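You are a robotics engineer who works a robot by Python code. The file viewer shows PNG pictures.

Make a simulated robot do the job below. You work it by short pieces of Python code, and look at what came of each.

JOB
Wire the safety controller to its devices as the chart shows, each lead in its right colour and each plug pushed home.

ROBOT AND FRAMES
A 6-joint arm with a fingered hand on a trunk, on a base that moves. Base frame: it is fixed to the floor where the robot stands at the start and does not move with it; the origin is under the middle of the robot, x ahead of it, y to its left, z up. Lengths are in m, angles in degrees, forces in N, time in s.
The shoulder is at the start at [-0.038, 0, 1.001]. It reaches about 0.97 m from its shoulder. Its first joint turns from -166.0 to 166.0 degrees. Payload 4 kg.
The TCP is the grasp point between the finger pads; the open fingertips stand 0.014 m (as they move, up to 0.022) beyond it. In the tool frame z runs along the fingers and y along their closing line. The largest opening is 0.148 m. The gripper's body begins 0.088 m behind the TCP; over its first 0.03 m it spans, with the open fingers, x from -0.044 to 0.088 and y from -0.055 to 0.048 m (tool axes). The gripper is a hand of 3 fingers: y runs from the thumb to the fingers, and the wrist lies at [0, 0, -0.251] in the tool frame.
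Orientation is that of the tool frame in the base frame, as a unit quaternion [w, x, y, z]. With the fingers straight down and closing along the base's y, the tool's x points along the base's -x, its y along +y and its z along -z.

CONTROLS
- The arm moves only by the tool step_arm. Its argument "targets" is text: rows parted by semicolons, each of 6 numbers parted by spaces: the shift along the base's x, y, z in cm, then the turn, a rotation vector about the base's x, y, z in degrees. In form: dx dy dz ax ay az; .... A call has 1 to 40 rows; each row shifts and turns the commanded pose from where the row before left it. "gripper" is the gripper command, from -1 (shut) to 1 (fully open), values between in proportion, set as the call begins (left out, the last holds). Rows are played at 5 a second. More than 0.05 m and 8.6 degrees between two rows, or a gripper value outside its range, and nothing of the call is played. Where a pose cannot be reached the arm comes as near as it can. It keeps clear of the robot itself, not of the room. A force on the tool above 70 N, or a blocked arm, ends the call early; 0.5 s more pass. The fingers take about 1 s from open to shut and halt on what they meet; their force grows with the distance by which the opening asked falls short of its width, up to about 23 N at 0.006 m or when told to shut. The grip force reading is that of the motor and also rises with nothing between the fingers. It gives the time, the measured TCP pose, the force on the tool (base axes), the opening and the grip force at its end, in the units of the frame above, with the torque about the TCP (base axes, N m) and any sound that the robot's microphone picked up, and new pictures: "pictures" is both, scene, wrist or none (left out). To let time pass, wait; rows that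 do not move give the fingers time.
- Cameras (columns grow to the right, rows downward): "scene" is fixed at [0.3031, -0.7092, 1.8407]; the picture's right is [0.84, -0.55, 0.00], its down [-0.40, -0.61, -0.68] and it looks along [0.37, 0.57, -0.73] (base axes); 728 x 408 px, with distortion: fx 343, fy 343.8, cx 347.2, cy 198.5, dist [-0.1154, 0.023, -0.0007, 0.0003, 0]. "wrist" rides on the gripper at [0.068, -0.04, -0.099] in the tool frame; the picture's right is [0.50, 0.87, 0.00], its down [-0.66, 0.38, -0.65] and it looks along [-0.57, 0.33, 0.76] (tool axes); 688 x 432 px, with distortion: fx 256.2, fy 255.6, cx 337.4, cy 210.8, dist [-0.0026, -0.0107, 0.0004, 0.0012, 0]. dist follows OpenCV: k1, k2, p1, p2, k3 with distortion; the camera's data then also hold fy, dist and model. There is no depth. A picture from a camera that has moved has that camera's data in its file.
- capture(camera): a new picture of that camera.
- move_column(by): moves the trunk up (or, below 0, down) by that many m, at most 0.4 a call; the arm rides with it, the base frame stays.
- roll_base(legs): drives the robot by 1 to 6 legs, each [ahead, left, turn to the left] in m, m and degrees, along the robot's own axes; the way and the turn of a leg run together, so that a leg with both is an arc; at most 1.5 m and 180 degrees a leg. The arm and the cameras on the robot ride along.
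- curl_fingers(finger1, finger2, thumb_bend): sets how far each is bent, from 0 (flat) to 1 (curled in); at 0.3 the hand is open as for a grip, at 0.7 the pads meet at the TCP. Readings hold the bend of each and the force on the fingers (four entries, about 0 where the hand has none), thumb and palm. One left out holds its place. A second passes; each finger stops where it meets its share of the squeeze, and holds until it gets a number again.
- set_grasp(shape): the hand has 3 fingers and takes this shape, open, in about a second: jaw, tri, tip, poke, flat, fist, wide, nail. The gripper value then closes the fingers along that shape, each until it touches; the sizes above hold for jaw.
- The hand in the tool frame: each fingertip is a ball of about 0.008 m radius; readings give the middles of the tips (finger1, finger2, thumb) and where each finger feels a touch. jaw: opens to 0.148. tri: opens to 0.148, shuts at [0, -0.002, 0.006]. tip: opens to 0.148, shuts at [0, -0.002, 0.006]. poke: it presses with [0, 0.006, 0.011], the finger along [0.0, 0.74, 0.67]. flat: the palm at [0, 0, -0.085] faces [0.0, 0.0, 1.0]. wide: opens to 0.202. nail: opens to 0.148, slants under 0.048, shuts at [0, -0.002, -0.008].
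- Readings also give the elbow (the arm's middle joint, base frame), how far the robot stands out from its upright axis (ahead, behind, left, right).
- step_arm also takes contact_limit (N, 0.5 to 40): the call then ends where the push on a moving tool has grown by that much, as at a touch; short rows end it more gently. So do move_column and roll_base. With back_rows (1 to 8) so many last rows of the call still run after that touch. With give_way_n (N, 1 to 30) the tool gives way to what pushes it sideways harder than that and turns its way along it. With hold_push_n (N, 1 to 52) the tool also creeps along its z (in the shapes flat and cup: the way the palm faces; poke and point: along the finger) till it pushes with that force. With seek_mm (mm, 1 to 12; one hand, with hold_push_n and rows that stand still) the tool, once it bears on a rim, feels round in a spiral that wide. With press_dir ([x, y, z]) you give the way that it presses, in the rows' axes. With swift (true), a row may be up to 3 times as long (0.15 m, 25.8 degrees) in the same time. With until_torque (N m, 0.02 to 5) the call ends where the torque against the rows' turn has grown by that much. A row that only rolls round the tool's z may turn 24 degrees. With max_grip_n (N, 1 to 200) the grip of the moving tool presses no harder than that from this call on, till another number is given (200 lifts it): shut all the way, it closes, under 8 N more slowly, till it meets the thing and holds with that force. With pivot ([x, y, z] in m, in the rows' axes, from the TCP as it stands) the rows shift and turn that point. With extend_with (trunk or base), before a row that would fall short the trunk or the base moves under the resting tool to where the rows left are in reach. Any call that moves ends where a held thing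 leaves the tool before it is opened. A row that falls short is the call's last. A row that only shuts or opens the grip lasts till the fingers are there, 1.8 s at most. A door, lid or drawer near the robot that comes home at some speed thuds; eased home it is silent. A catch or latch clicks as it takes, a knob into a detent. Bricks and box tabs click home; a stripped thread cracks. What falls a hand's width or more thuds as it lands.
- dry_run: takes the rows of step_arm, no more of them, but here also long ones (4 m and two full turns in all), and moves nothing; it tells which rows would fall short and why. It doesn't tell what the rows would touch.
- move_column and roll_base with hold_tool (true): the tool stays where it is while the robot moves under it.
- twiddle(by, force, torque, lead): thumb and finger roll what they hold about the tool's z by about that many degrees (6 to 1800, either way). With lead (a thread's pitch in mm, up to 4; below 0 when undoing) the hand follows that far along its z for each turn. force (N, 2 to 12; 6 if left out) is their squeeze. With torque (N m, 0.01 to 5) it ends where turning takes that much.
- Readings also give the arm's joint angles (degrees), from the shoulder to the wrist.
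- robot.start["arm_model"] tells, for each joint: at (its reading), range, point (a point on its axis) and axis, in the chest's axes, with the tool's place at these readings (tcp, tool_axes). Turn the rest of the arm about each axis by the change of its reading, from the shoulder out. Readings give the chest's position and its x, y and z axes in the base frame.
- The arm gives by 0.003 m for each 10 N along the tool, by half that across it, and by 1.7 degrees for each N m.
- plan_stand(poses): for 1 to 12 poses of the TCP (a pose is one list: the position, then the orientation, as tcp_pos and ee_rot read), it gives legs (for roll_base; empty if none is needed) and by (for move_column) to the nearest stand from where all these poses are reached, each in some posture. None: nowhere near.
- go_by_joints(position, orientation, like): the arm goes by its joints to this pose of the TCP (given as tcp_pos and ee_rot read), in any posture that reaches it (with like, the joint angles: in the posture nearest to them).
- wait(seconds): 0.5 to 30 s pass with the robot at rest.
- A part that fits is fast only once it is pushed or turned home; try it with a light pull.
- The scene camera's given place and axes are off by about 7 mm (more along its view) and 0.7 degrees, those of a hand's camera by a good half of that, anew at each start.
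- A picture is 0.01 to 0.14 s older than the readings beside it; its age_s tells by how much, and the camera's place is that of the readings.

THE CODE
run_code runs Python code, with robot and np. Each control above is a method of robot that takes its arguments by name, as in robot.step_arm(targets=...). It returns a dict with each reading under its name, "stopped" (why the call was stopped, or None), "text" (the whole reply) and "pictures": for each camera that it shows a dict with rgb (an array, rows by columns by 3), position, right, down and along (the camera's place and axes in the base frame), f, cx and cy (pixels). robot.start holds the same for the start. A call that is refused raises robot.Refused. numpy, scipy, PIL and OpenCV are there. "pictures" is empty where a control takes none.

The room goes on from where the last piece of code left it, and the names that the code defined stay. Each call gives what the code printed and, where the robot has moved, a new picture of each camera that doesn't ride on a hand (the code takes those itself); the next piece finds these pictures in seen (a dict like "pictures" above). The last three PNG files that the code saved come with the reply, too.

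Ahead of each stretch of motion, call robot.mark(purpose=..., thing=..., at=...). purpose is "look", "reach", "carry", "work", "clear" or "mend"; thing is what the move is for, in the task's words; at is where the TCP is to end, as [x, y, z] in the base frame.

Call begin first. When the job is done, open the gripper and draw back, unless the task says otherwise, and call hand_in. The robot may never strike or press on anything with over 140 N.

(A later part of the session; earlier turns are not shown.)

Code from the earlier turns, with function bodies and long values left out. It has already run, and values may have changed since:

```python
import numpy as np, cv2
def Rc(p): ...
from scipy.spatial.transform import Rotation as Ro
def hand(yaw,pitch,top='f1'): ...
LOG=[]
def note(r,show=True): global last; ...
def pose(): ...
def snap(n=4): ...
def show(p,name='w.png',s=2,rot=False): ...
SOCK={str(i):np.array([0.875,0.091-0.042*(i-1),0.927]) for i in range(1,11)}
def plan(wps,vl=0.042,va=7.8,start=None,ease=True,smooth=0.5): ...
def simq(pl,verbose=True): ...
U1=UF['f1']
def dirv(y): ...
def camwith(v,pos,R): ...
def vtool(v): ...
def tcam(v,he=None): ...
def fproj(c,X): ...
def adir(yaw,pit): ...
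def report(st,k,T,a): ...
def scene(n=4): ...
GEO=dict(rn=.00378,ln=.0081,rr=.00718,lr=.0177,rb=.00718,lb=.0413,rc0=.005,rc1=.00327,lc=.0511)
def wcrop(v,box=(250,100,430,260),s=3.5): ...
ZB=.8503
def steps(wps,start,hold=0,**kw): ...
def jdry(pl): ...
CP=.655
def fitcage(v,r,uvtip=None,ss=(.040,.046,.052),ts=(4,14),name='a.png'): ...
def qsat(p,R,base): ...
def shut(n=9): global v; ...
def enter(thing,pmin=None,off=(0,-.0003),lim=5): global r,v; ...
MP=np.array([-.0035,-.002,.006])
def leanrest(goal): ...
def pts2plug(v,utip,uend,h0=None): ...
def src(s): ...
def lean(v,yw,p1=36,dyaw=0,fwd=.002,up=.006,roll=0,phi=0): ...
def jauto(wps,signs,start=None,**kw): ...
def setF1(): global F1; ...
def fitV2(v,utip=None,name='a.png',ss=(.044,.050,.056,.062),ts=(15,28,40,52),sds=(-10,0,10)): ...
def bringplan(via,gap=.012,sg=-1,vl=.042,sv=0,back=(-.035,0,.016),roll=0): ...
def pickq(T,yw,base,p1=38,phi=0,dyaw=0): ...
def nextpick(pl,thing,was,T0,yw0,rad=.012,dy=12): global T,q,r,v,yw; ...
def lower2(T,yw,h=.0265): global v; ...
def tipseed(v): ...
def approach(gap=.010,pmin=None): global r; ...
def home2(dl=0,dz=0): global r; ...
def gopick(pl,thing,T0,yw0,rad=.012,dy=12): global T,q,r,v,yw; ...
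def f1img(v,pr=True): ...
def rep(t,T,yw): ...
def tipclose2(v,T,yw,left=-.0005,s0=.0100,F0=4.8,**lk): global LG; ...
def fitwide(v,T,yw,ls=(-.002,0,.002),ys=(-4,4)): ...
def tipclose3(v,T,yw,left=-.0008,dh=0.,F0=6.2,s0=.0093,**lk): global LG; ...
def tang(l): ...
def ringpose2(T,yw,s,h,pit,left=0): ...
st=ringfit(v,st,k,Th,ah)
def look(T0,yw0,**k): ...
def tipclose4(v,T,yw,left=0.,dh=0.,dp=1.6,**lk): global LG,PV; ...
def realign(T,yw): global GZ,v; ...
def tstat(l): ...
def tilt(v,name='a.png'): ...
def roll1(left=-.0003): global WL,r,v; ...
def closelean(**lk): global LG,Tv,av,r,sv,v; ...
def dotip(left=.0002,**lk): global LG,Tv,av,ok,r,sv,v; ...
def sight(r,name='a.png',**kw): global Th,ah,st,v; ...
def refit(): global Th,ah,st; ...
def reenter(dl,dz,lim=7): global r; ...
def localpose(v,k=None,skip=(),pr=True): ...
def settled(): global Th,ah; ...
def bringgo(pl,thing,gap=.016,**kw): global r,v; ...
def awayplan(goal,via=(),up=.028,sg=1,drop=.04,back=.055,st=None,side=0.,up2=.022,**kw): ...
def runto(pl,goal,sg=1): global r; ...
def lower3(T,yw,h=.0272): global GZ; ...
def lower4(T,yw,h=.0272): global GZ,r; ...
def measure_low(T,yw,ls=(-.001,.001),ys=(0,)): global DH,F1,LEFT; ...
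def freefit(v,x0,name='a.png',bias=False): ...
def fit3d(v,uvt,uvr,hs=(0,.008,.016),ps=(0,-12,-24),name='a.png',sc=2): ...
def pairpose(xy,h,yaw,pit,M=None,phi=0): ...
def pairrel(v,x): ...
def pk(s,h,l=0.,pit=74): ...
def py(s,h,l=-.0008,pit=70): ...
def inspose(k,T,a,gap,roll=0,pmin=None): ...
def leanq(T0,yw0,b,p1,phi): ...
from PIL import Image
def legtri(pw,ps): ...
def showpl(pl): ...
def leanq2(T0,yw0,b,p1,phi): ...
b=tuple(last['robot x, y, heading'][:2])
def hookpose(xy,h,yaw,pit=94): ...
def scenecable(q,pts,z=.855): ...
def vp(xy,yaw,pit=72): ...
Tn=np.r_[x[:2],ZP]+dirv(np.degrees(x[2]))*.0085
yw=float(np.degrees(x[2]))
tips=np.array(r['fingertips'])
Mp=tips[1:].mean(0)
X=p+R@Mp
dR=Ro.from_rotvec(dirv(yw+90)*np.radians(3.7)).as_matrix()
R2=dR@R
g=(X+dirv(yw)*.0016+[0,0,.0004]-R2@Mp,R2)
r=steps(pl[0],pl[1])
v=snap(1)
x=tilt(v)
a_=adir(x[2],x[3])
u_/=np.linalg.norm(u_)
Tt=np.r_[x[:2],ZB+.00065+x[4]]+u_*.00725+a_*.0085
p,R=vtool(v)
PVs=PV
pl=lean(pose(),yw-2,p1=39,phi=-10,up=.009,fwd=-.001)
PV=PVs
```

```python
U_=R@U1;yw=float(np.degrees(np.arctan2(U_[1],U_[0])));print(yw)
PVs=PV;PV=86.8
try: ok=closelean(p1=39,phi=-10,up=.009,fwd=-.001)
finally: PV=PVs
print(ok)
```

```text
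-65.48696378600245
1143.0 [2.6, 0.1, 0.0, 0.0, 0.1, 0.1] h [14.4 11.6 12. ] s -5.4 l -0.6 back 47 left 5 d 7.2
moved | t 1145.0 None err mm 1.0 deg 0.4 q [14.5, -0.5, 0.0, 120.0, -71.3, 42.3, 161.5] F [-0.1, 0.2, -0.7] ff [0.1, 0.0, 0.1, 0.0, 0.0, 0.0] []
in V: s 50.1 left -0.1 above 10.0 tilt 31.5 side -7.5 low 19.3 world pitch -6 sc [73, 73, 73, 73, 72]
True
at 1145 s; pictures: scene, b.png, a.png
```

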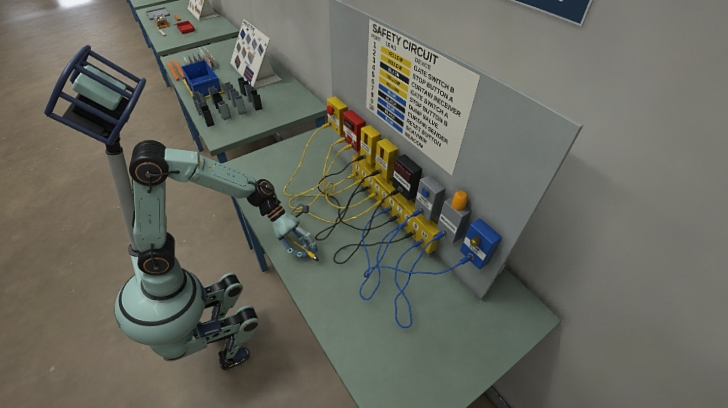

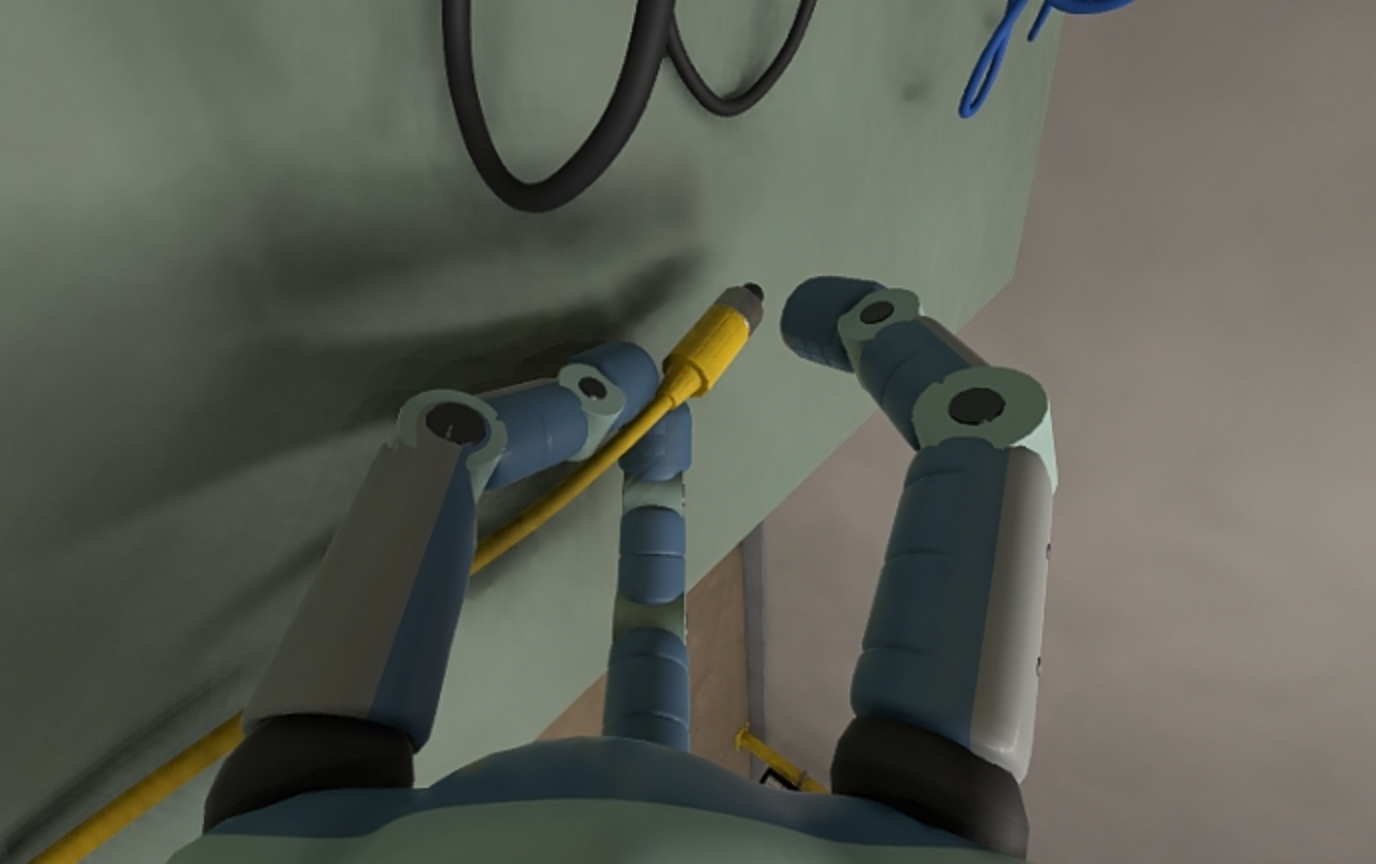

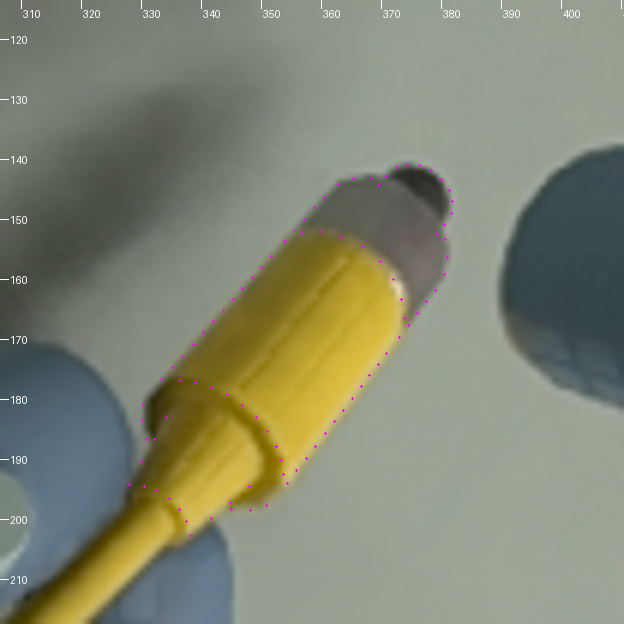

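```python
r=shut(12);Th,ah=fitcage(v,r,ss=(.046,.050,.054),ts=(2,12))
k='stopB';ROLL=0;print(inspose(k,Th,ah,.016)[0],qsat(*inspose(k,Th,ah,.016),b),r['joint angles'],pose()[0])
q=scene(2);im=Image.fromarray(q['rgb'].astype(np.uint8)).crop((270,90,420,270));im.resize((900,1080),Image.LANCZOS).save('c.png')
```

```text
1147.8 [8.9, 0.1, 0.0, 0.0, 0.0, 0.0] [[0.0141, 0.008, 0.0049], [-0.0031, 0.0065, 0.0085], [0.0002, -0.0031, 0.0064]] [-0.9, -0.1, 0.5] 14.1
cage: tip [0.0131 0.009  0.0562] tilt 9.5 side -0.6 s 49.7 off l -0.3 h -0.2 sc [(45, 50), (45, 50), (45, 50), (45, 50), (45, 50)]
[0.83034844 0.27145935 1.03334063] [[-10, 6, 103, -156, 25, -143], [-10, 6, 103, 24, -25, 37]] [14.5, -0.5, 0.0, 119.9, -71.2, 42.4, 161.5] [ 0.5598 -0.0722  0.8788]
at 1148 s; pictures: scene, b.png, a.png, c.png
```

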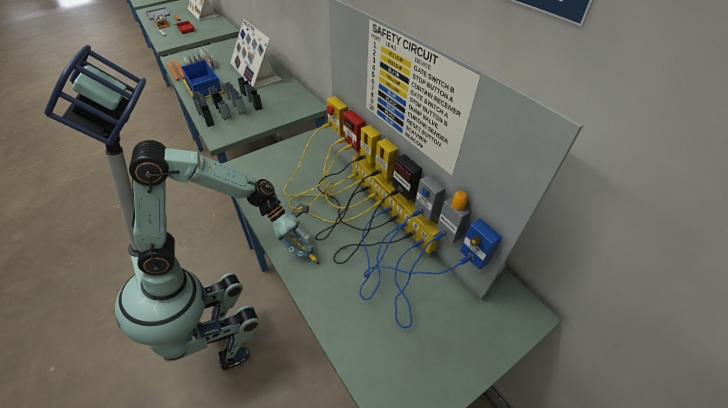

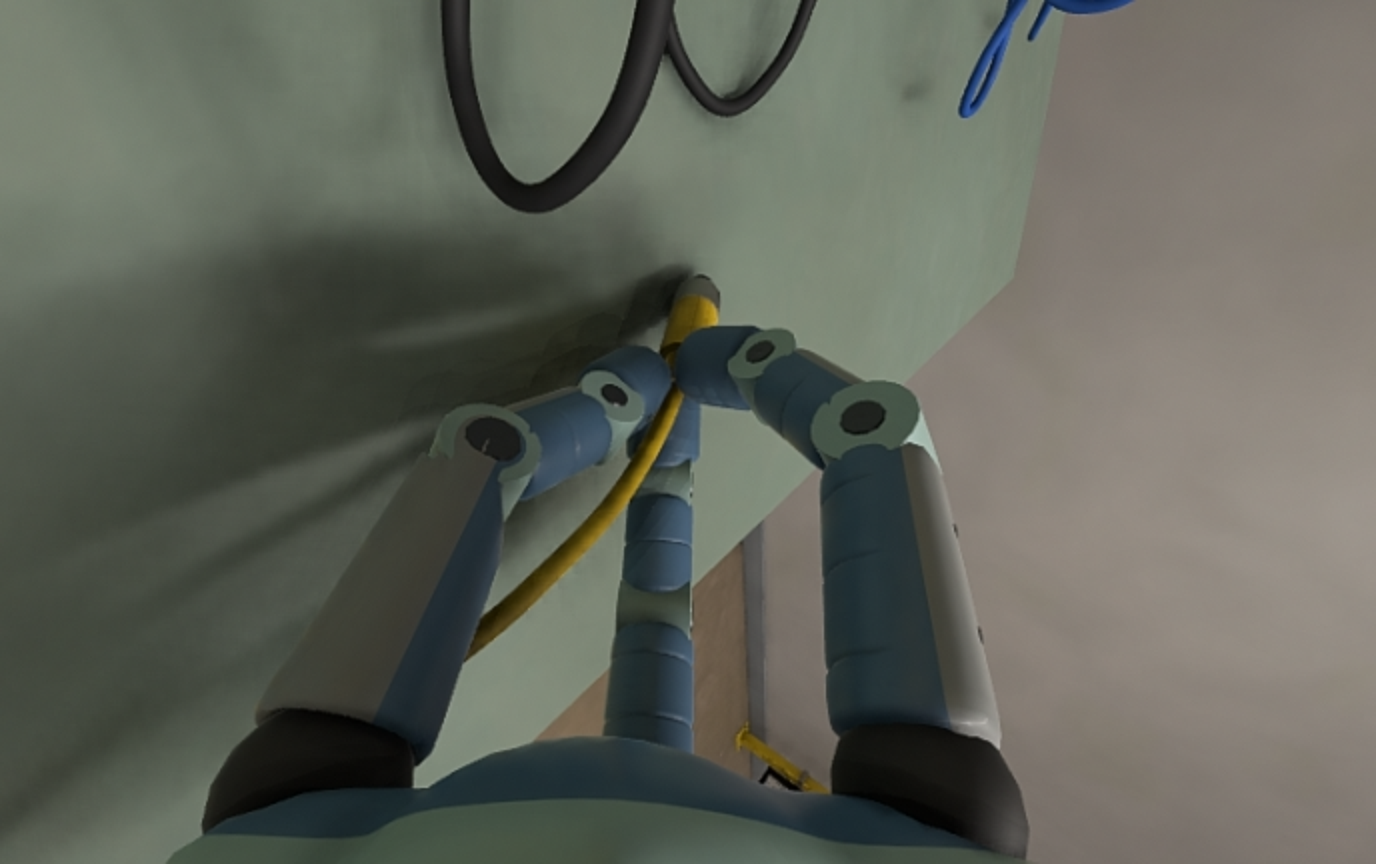

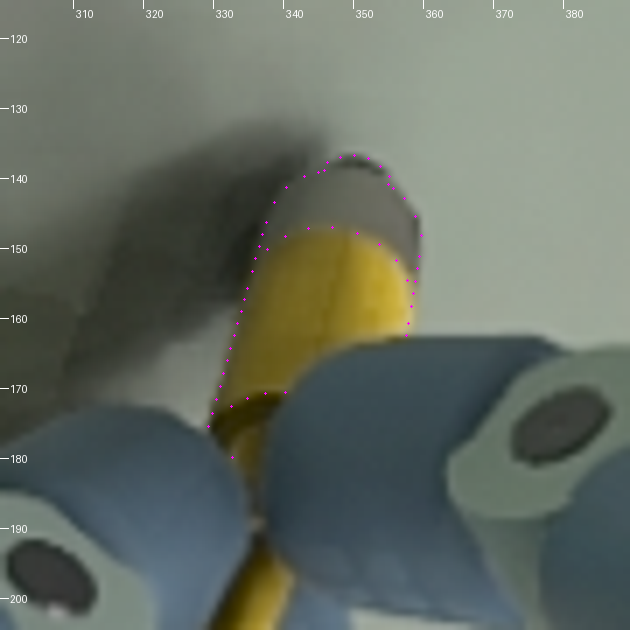

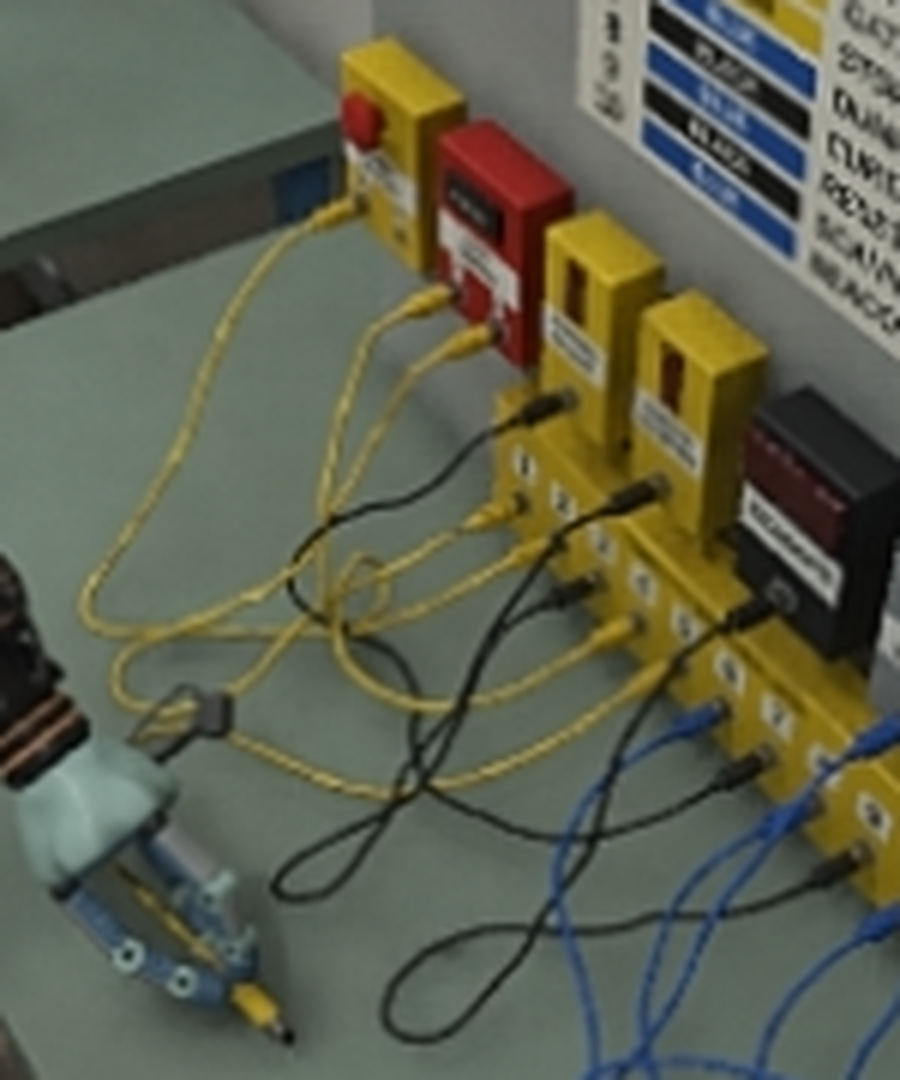

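```python
p,R=vtool(v)
via=[list(p+[-.002,.002,.055]),[.60,-.01,1.02],[.68,.12,1.085],[.745,.235,1.085]]
pl=bringplan(via,gap=.016,vl=.045,sg=-1,back=(-.028,0,.026))
if pl: showpl(pl)
```

```text
rows 15 q end [-10.   6. 103.  24. -25.  37.] J4 [-65, -53, -42, -32, -22, -12, -5, -4, -4, -4, -4, -1, 11, 23, 24] J5 [40, 35, 30, 26, 21, 17, 12, 7, 2, -4, -9, -15, -20, -25, -25] J6 range 37.0 154.0 pitch [40, 42, 43, 41, 38, 35, 31, 26, 22, 18, 15, 12, 10, 9, 9]
max x [0.64, 0.633, 0.629, 0.627, 0.625, 0.642, 0.661, 0.681, 0.702, 0.724, 0.745, 0.769, 0.797, 0.83, 0.85] 
lowest mm [33, 71, 102, 130, 153, 168, 179, 192, 200, 202, 200, 192, 176, 155, 150]
[ 0.559 -0.07   0.9  ] yaw -71 pitch 41 wrist [0.5  0.11 1.06] cam [0.61 0.01 0.98] tip [ 0.578 -0.12   0.875] [ 16  -4 119 -65  40 154]
[ 0.565 -0.061  0.938] yaw -62 pitch 43 wrist [0.48 0.1  1.11] cam [0.6  0.02 1.03] tip [ 0.589 -0.107  0.911] [ 19  -9 117 -53  35 140]
[ 0.576 -0.044  0.969] yaw -52 pitch 43 wrist [0.46 0.1  1.14] cam [0.6  0.03 1.07] tip [ 0.606 -0.087  0.942] [ 20 -13 116 -42  30 128]
[ 0.589 -0.025  0.997] yaw -43 pitch 41 wrist [0.45 0.1  1.16] cam [0.6  0.05 1.1 ] tip [ 0.626 -0.063  0.972] [ 21 -16 116 -32  26 115]
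[ 0.604 -0.003  1.02 ] yaw -34 pitch 39 wrist [0.44 0.11 1.18] cam [0.6  0.07 1.12] tip [ 0.646 -0.036  0.997] [ 21 -18 116 -22  21 103]
[0.621 0.024 1.037] yaw -27 pitch 35 wrist [0.44 0.12 1.18] cam [0.6  0.1  1.14] tip [ 0.668 -0.005  1.017] [ 20 -19 116 -12  17  92]
[0.64  0.054 1.052] yaw -20 pitch 31 wrist [0.44 0.13 1.18] cam [0.61 0.13 1.15] tip [0.691 0.031 1.036] [ 17 -20 116  -5  12  83]
[0.66  0.088 1.069] yaw -15 pitch 26 wrist [0.44 0.15 1.18] cam [0.61 0.16 1.16] tip [0.714 0.069 1.057] [ 13 -20 116  -4   7  80]
[0.681 0.123 1.08 ] yaw -10 pitch 22 wrist [0.45 0.16 1.17] cam [0.62 0.19 1.17] tip [0.738 0.109 1.074] [  9 -19 116  -4   2  78]
[0.703 0.161 1.085] yaw -5 pitch 18 wrist [0.47 0.18 1.16] cam [0.63 0.23 1.16] tip [0.761 0.153 1.082] [  5 -17 115  -4  -4  75]
[0.725 0.2   1.085] yaw -0 pitch 15 wrist [0.48 0.2  1.15] cam [0.64 0.26 1.16] tip [0.784 0.196 1.085] [  1 -14 114  -4  -9  73]
[0.75  0.235 1.078] yaw 3 pitch 12 wrist [0.5  0.22 1.13] cam [0.66 0.29 1.15] tip [0.808 0.235 1.081] [ -3  -9 113  -1 -15  67]
[0.778 0.26  1.061] yaw 3 pitch 10 wrist [0.53 0.25 1.11] cam [0.68 0.32 1.12] tip [0.836 0.261 1.067] [ -7  -4 110  11 -20  53]
[0.81  0.272 1.039] yaw 0 pitch 9 wrist [0.56 0.27 1.08] cam [0.72 0.34 1.09] tip [0.868 0.27  1.046] [-10   3 106  23 -25  39]
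[0.83  0.271 1.033] yaw -0 pitch 10 wrist [0.58 0.27 1.07] cam [0.74 0.34 1.09] tip [0.888 0.27  1.04 ] [-10   6 103  24 -25  37]
at 1148 s; pictures: scene
```

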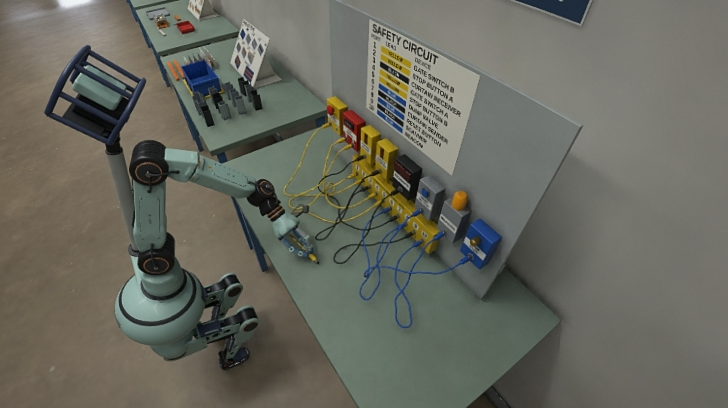

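```python
e=bringgo(pl,'yellow lead to stop button B');print(e)
```

```text
moved | t 1151.4 None err mm 1.6 deg 0.4 q [-9.3, 5.8, 0.0, 102.5, 23.4, -24.7, 38.2] F [0.2, -0.2, 0.3] ff [8.2, 0.0, 0.1, 0.1, 0.1, 0.1] []
tip tool [0.0149 0.0066 0.0571] uv [348.3 137.5] tilt 9.9 side 3.3 s 0.0507 pinch-axis l -0.1 h 0.2 sc 45.6 55 bias [-0.17]
holes ['stopB'] shift [-0.4 -2.   0.7] [ 0.   -0.01 -0.01] maxres 2.0
ring shift mm [ 0.16  0.13 -0.09] pts [38, 36] score 213
nose rel. hole: in -15.3 left 2.0 up 0.5 mm; axis left 3.9 up 0.7 deg
[-0.01534397  0.00204571  0.00045107]
at 1151 s; pictures: scene, b.png, a.png
```

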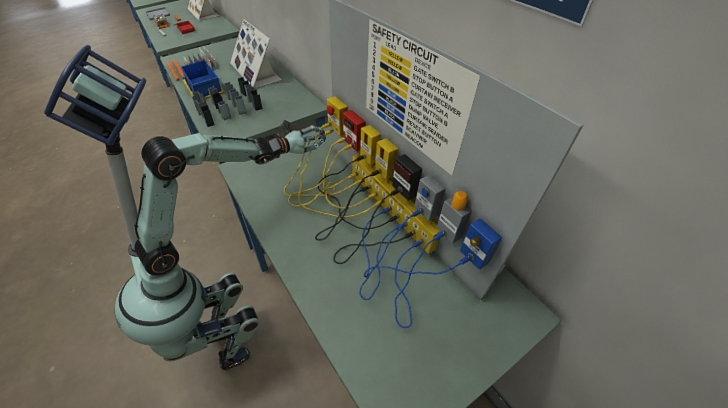

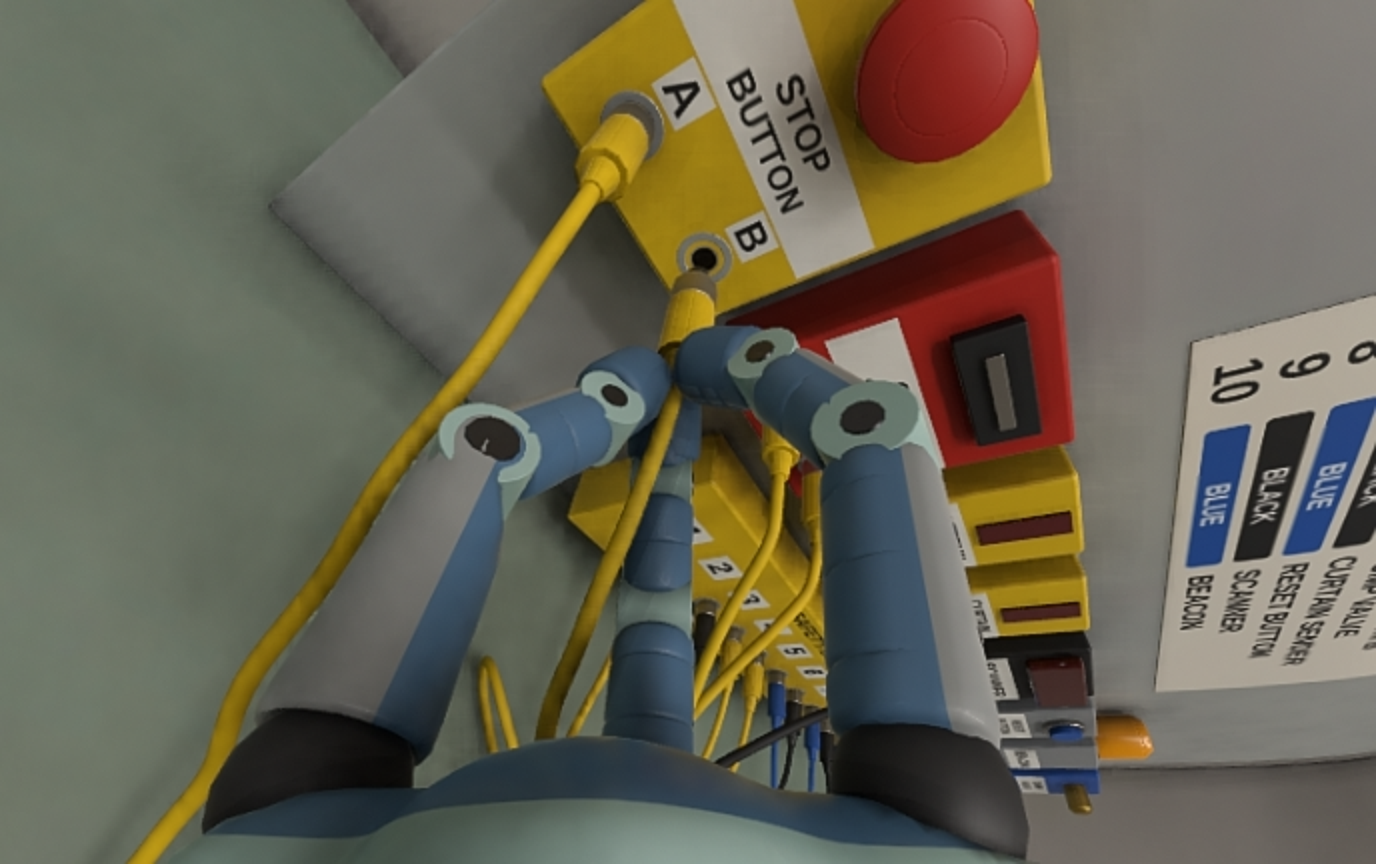

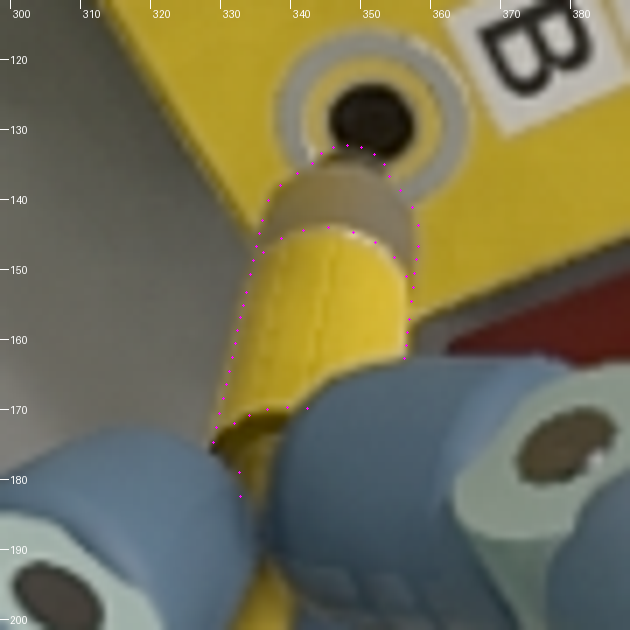

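```python
robot.mark(purpose='carry',thing='yellow lead to stop button B',at=list(map(float,inspose(k,Th,ah,.008)[0])))
e=approach(.008,None);print(e)
T2,a2=fitcage(v,r,ss=(.046,.049,.052),ts=(6,12),name='c.png');report(st,k,T2,a2)
```

```text
approach | t 1152.3 stop False F [-0.1, 1.0, -0.7] ff [8.1, 0.0, 0.1, 0.1, 0.1, 0.0] []
[[0.0141, 0.008, 0.0049], [-0.0031, 0.0065, 0.0085], [0.0009, -0.002, 0.0065]]
tip tool [0.0146 0.0064 0.0567] uv [347.8 137.9] tilt 8.7 side 2.9 s 0.0502 pinch-axis l -0.5 h -0.5 sc 43.4 55 bias [-0.19]
holes ['stopB'] shift [-0.4 -0.9  0.1] [ 0.   -0.   -0.01] maxres 0.9
ring shift mm [ 0.15  0.1  -0.1 ] pts [39, 36] score 213
nose rel. hole: in -8.8 left -0.4 up -1.4 mm; axis left -0.6 up -1.4 deg
[-0.00882011 -0.00042901 -0.00136003]
cage: tip [0.0149 0.0064 0.0568] tilt 9.3 side 3.3 s 50.4 off l -0.3 h -0.2 sc [(44, 50), (43, 51), (43, 50), (43, 50), (43, 50)]
nose rel. hole: in -8.7 left -0.3 up -1.1 mm; axis left -0.2 up -0.8 deg
at 1152 s; pictures: scene, b.png, a.png, c.png
```

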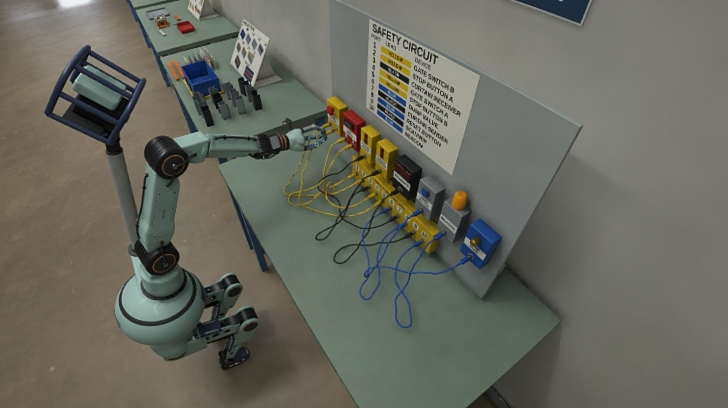

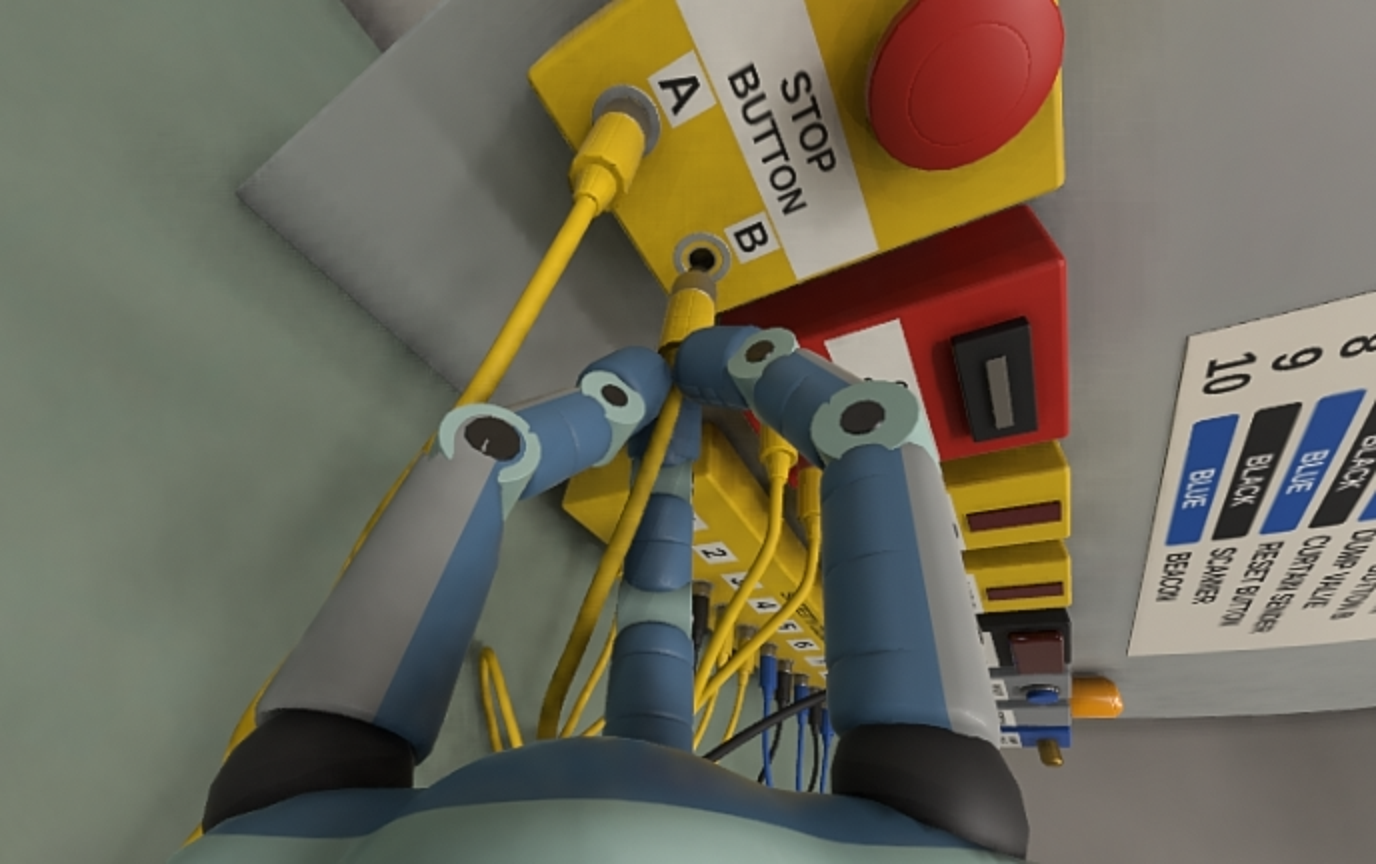

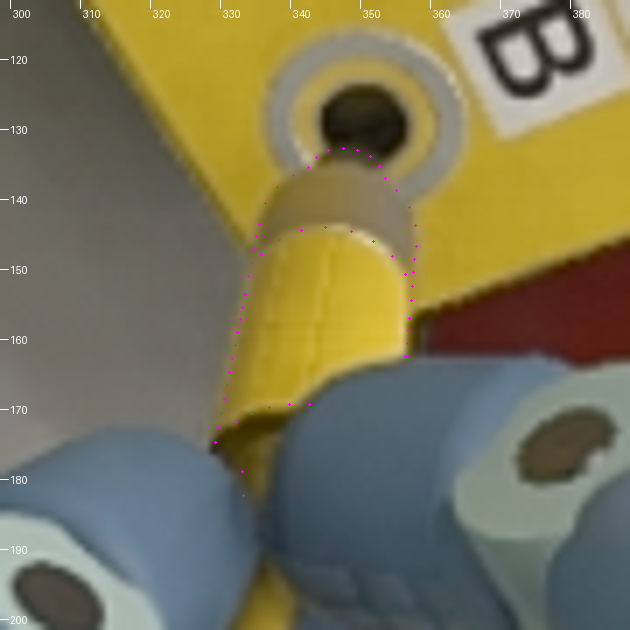

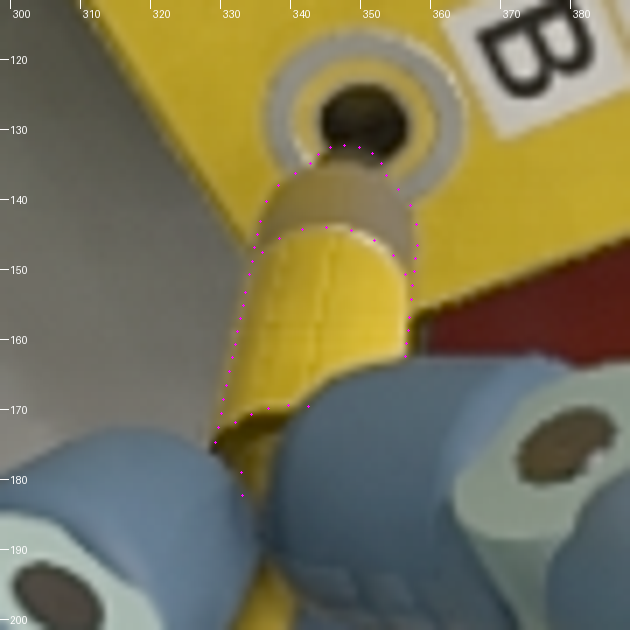

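```python
x_=enter('yellow lead into stop button B',None,off=(0,-.0002),lim=6);print(x_,r['tcp_pos'])
u=fproj(tcam(v),Th)[0].astype(int);wcrop(v,(u[0]-30,u[1]-25,u[0]+30,u[1]+25),14).save('b.png')
```

```text
push 1 | t 1154.2 stop True F [-0.4, 0.7, -0.4] ff [9.0, 0.0, 0.1, 0.0, 0.0, 0.0] []
no holes
nose rel. hole: in 3.4 left -0.3 up -0.7 mm; axis left -0.0 up 0.1 deg
in socket: depth 5.5 left 0.2 up -0.6 mm, axis left 2.8 up 2.6, sc 33.2 n 47
   f1 s 52.8 left 2.8 up 10.3  to face 47.8
   f2 s 53.1 left -4.7 up -5.7  to face 47.0
   th s 54.2 left 4.8 up -6.2  to face 48.6
[ 0.00547387  0.0002196  -0.00064051  0.0481649   0.04506879] [0.8484, 0.2729, 1.0326]
at 1154 s; pictures: scene, a.png, b.png
```

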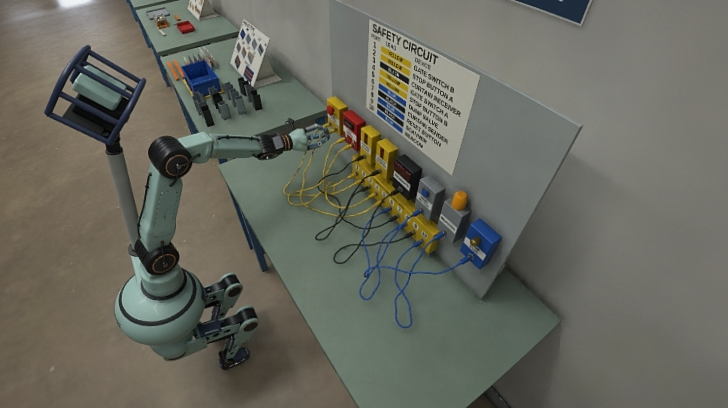

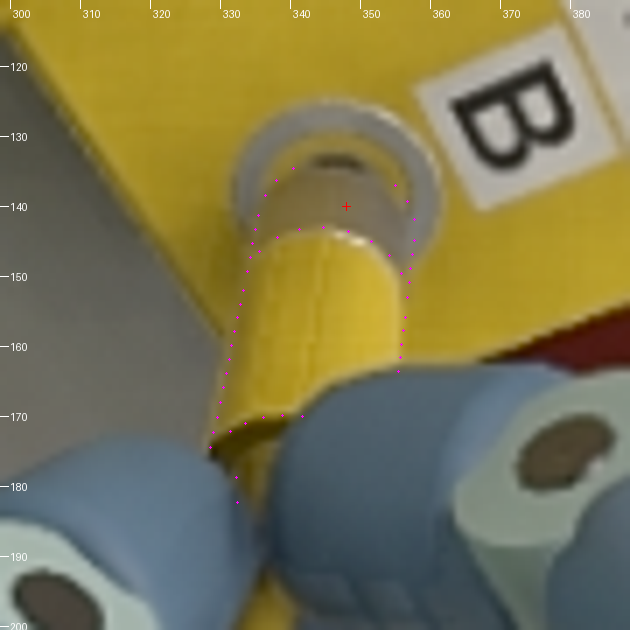

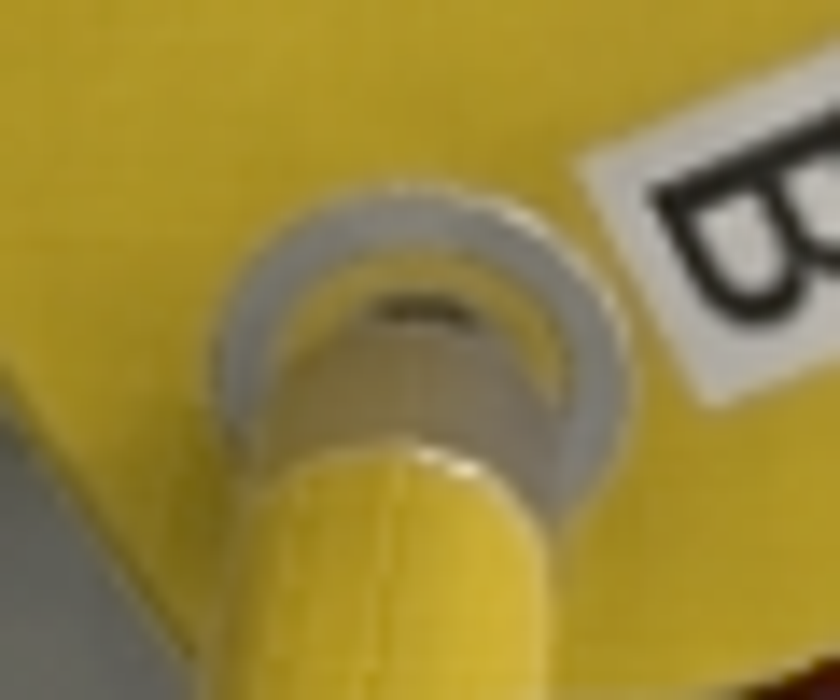

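```python
print([(l['time'],l['tcp_pos']) for l in LOG[-3:] if 'tcp_pos' in l]);print(r['text'].split('\n')[-1]);print(vtool(v)[0],st[0])
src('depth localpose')
Tb,ab=Th.copy(),ah.copy();e=refit();print(e)
```

```text
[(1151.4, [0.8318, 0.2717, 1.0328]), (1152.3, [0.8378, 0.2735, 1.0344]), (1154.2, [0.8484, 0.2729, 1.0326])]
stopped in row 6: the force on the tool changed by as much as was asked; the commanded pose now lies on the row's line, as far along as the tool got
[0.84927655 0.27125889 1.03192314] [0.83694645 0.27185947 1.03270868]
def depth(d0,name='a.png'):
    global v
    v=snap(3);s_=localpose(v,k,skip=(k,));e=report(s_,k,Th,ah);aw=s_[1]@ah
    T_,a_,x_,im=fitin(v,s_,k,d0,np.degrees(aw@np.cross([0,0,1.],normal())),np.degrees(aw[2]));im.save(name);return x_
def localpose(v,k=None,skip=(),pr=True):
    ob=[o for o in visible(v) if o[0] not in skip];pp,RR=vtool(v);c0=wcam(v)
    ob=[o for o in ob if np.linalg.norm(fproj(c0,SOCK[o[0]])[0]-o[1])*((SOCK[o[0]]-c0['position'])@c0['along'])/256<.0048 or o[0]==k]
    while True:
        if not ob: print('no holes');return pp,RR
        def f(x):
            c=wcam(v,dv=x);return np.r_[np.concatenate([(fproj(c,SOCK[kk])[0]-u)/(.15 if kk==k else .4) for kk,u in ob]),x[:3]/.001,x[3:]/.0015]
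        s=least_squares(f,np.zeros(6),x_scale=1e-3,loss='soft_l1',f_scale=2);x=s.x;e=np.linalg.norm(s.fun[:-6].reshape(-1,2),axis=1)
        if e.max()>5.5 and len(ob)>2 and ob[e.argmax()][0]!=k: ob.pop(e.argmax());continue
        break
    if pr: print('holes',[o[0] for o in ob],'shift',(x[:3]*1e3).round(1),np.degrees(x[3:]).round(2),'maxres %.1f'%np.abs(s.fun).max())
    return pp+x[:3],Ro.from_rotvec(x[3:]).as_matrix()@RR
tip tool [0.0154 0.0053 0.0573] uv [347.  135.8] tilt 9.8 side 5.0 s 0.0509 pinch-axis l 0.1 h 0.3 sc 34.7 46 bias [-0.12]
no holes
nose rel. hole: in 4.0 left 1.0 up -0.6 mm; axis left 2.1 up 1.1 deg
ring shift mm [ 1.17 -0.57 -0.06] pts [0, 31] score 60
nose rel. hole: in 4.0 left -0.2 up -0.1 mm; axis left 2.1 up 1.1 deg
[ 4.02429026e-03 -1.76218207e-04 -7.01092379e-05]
at 1154 s; pictures: a.png, b.png
```

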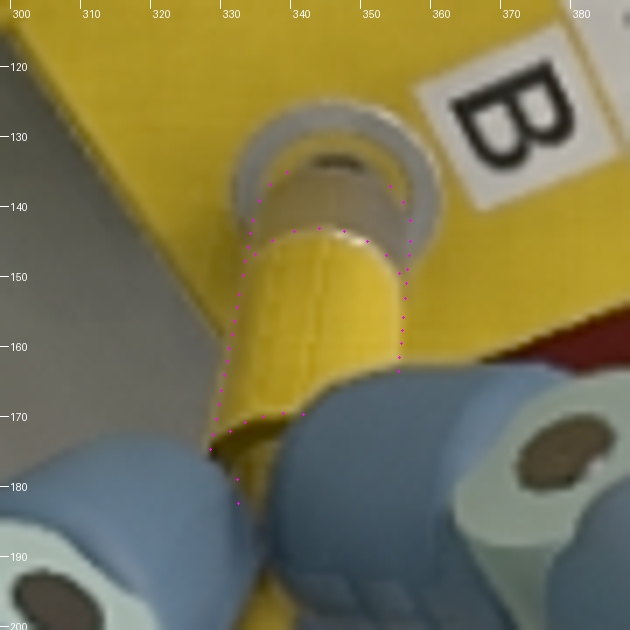

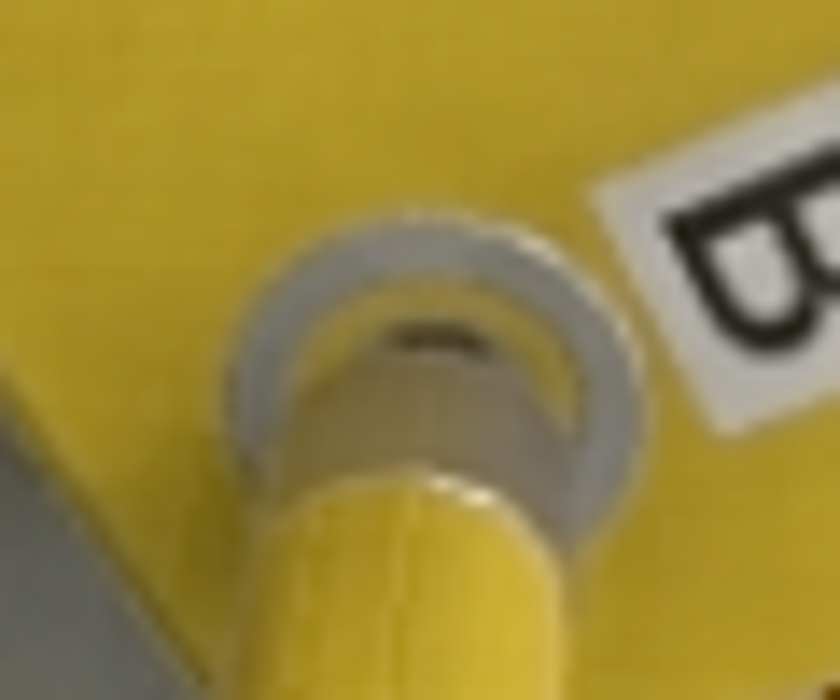

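```python
Th,ah=Tb,ab
ok=home2(0,0);print(ok,r['tcp_pos'])
u=fproj(tcam(v),Th)[0].astype(int);wcrop(v,(u[0]-30,u[1]-25,u[0]+30,u[1]+25),14).save('c.png');show(v,'b.png')
```

```text
push 2 | t 1155.3 stop False F [-13.7, 0.0, -1.9] ff [11.8, 0.1, 0.0, 0.0, 0.0, 0.1] ['heard: snap']
pull -10.1 mm [4.1, -0.2, -0.2] [8.9, 0.1, 0.1, 0.0, 0.0, 0.1]
no holes
nose rel. hole: in 9.3 left 0.7 up 0.3 mm; axis left -0.0 up -0.0 deg
in socket: depth 10.6 left 0.7 up -1.0 mm, axis left 1.0 up -0.3, sc 34.0 n 44
   f1 s 52.5 left 1.7 up 9.3  to face 41.9
   f2 s 51.7 left -5.8 up -6.7  to face 41.1
   th s 53.2 left 3.7 up -7.2  to face 42.7
HOLDS
True [0.8555, 0.2719, 1.0328]
at 1156 s; pictures: scene, a.png, c.png, b.png
```

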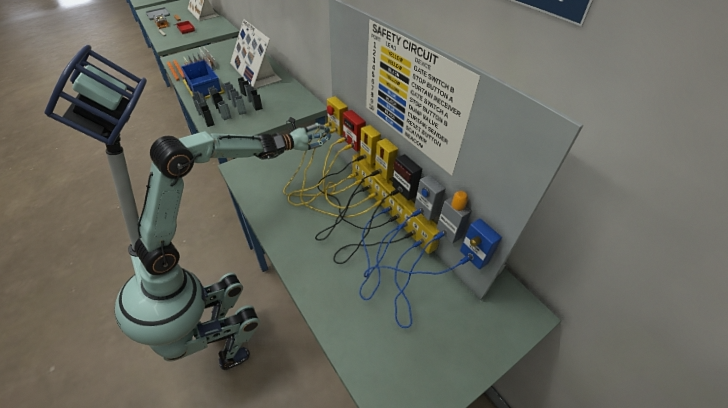

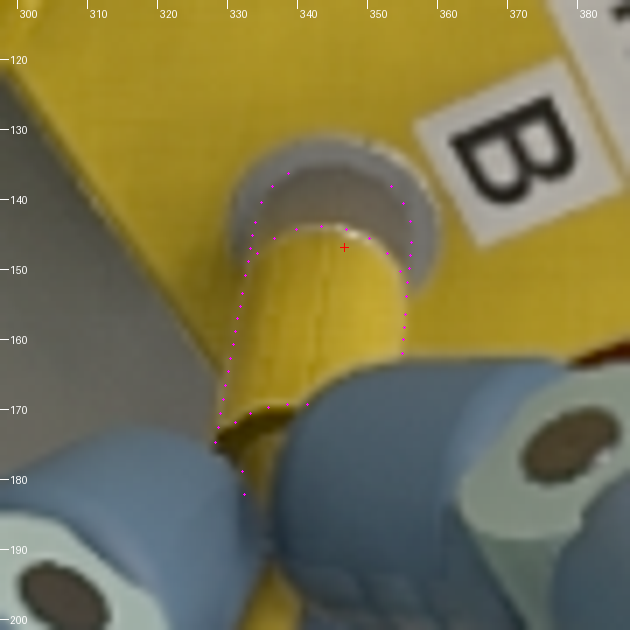

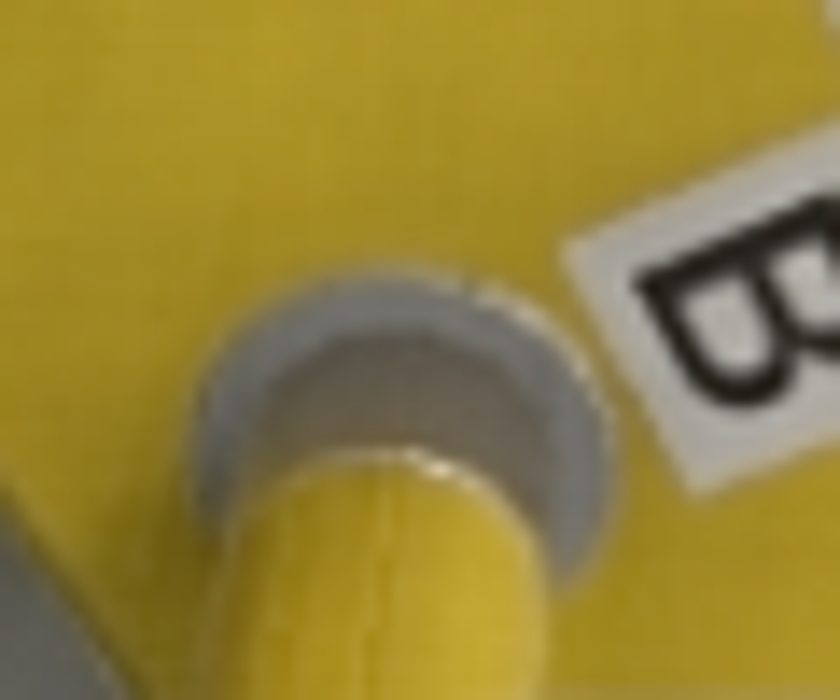

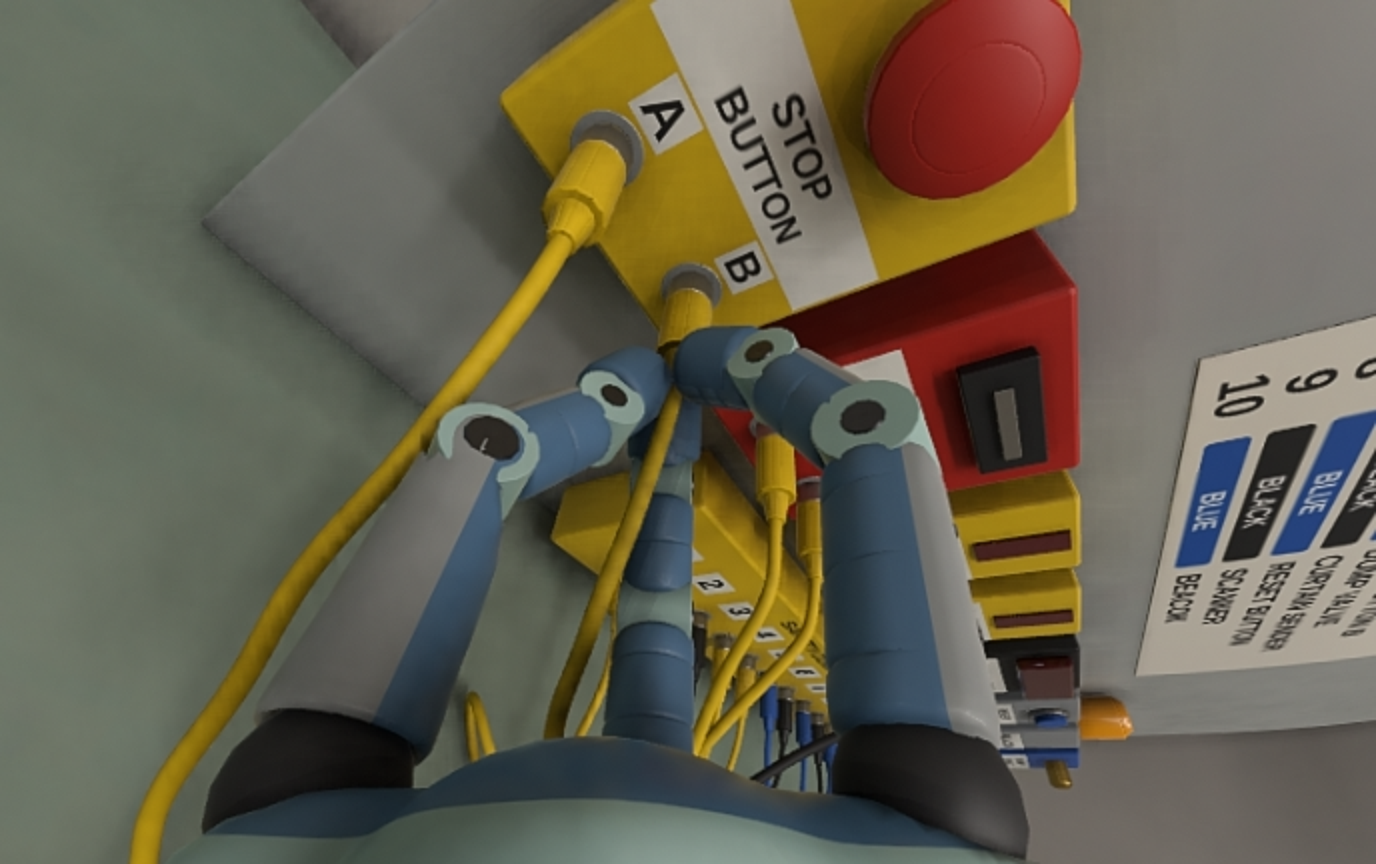

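```python
tc=tcam(v)
def viewat(p,R):
    c=camwith(v,p+R@tc['position'],R@Rc(tc));return {k_:(tuple(fproj(c,SOCK[k_])[0].round().astype(int).tolist()),round(float(np.linalg.norm(SOCK[k_]-c['position'])),2)) for k_ in('stopA','gateB','scanner','valve','1','5','10')}
for p_,y_,pi_ in(((.68,.15,1.10),15,20),((.68,.10,1.10),20,25),((.70,.12,1.10),30,25),((.68,.05,1.10),30,25),((.66,.2,1.10),10,25)):
    print(p_,y_,pi_,viewat(np.array(p_),hand(y_,pi_)),qsat(np.array(p_),hand(y_,pi_),b))
```

```text
(0.68, 0.15, 1.1) 15 20 {'stopA': ((311, -36), 0.37), 'gateB': ((366, 118), 0.35), 'scanner': ((424, 280), 0.48), 'valve': ((460, 385), 0.74), '1': ((305, 163), 0.42), '5': ((346, 248), 0.48), '10': ((384, 325), 0.63)} [[24, -16, 112, -94, -38, 146], [24, -16, 112, 86, 38, -34]]
(0.68, 0.1, 1.1) 20 25 {'stopA': ((327, -83), 0.39), 'gateB': ((374, 85), 0.35), 'scanner': ((423, 273), 0.44), 'valve': ((456, 398), 0.69), '1': ((309, 136), 0.42), '5': ((345, 232), 0.46), '10': ((378, 322), 0.59)} [[35, -10, 102, -103, -53, 151], [35, -10, 102, 77, 53, -29]]
(0.7, 0.12, 1.1) 30 25 {'stopA': ((351, -17), 0.38), 'gateB': ((380, 134), 0.34), 'scanner': ((418, 330), 0.43), 'valve': ((446, 480), 0.68), '1': ((314, 174), 0.41), '5': ((339, 275), 0.45), '10': ((366, 379), 0.58)} [[33, -4, 95, -104, -62, 149], [33, -4, 95, 76, 62, -31]]
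(0.68, 0.05, 1.1) 30 25 {'stopA': ((346, -78), 0.43), 'gateB': ((376, 76), 0.36), 'scanner': ((415, 281), 0.41), 'valve': ((444, 441), 0.63), '1': ((310, 128), 0.42), '5': ((336, 233), 0.44), '10': ((363, 341), 0.54)} [[44, 0, 91, -103, -71, 145], [44, 1, 91, 77, 71, -35]]
(0.66, 0.2, 1.1) 10 25 {'stopA': ((344, -18), 0.37), 'gateB': ((393, 127), 0.37), 'scanner': ((441, 269), 0.53), 'valve': ((469, 358), 0.79), '1': ((332, 163), 0.45), '5': ((369, 239), 0.53), '10': ((401, 305), 0.68)} [[11, -22, 114, 62, 22, -7]]
at 1156 s; pictures: none, as the robot has not moved
```

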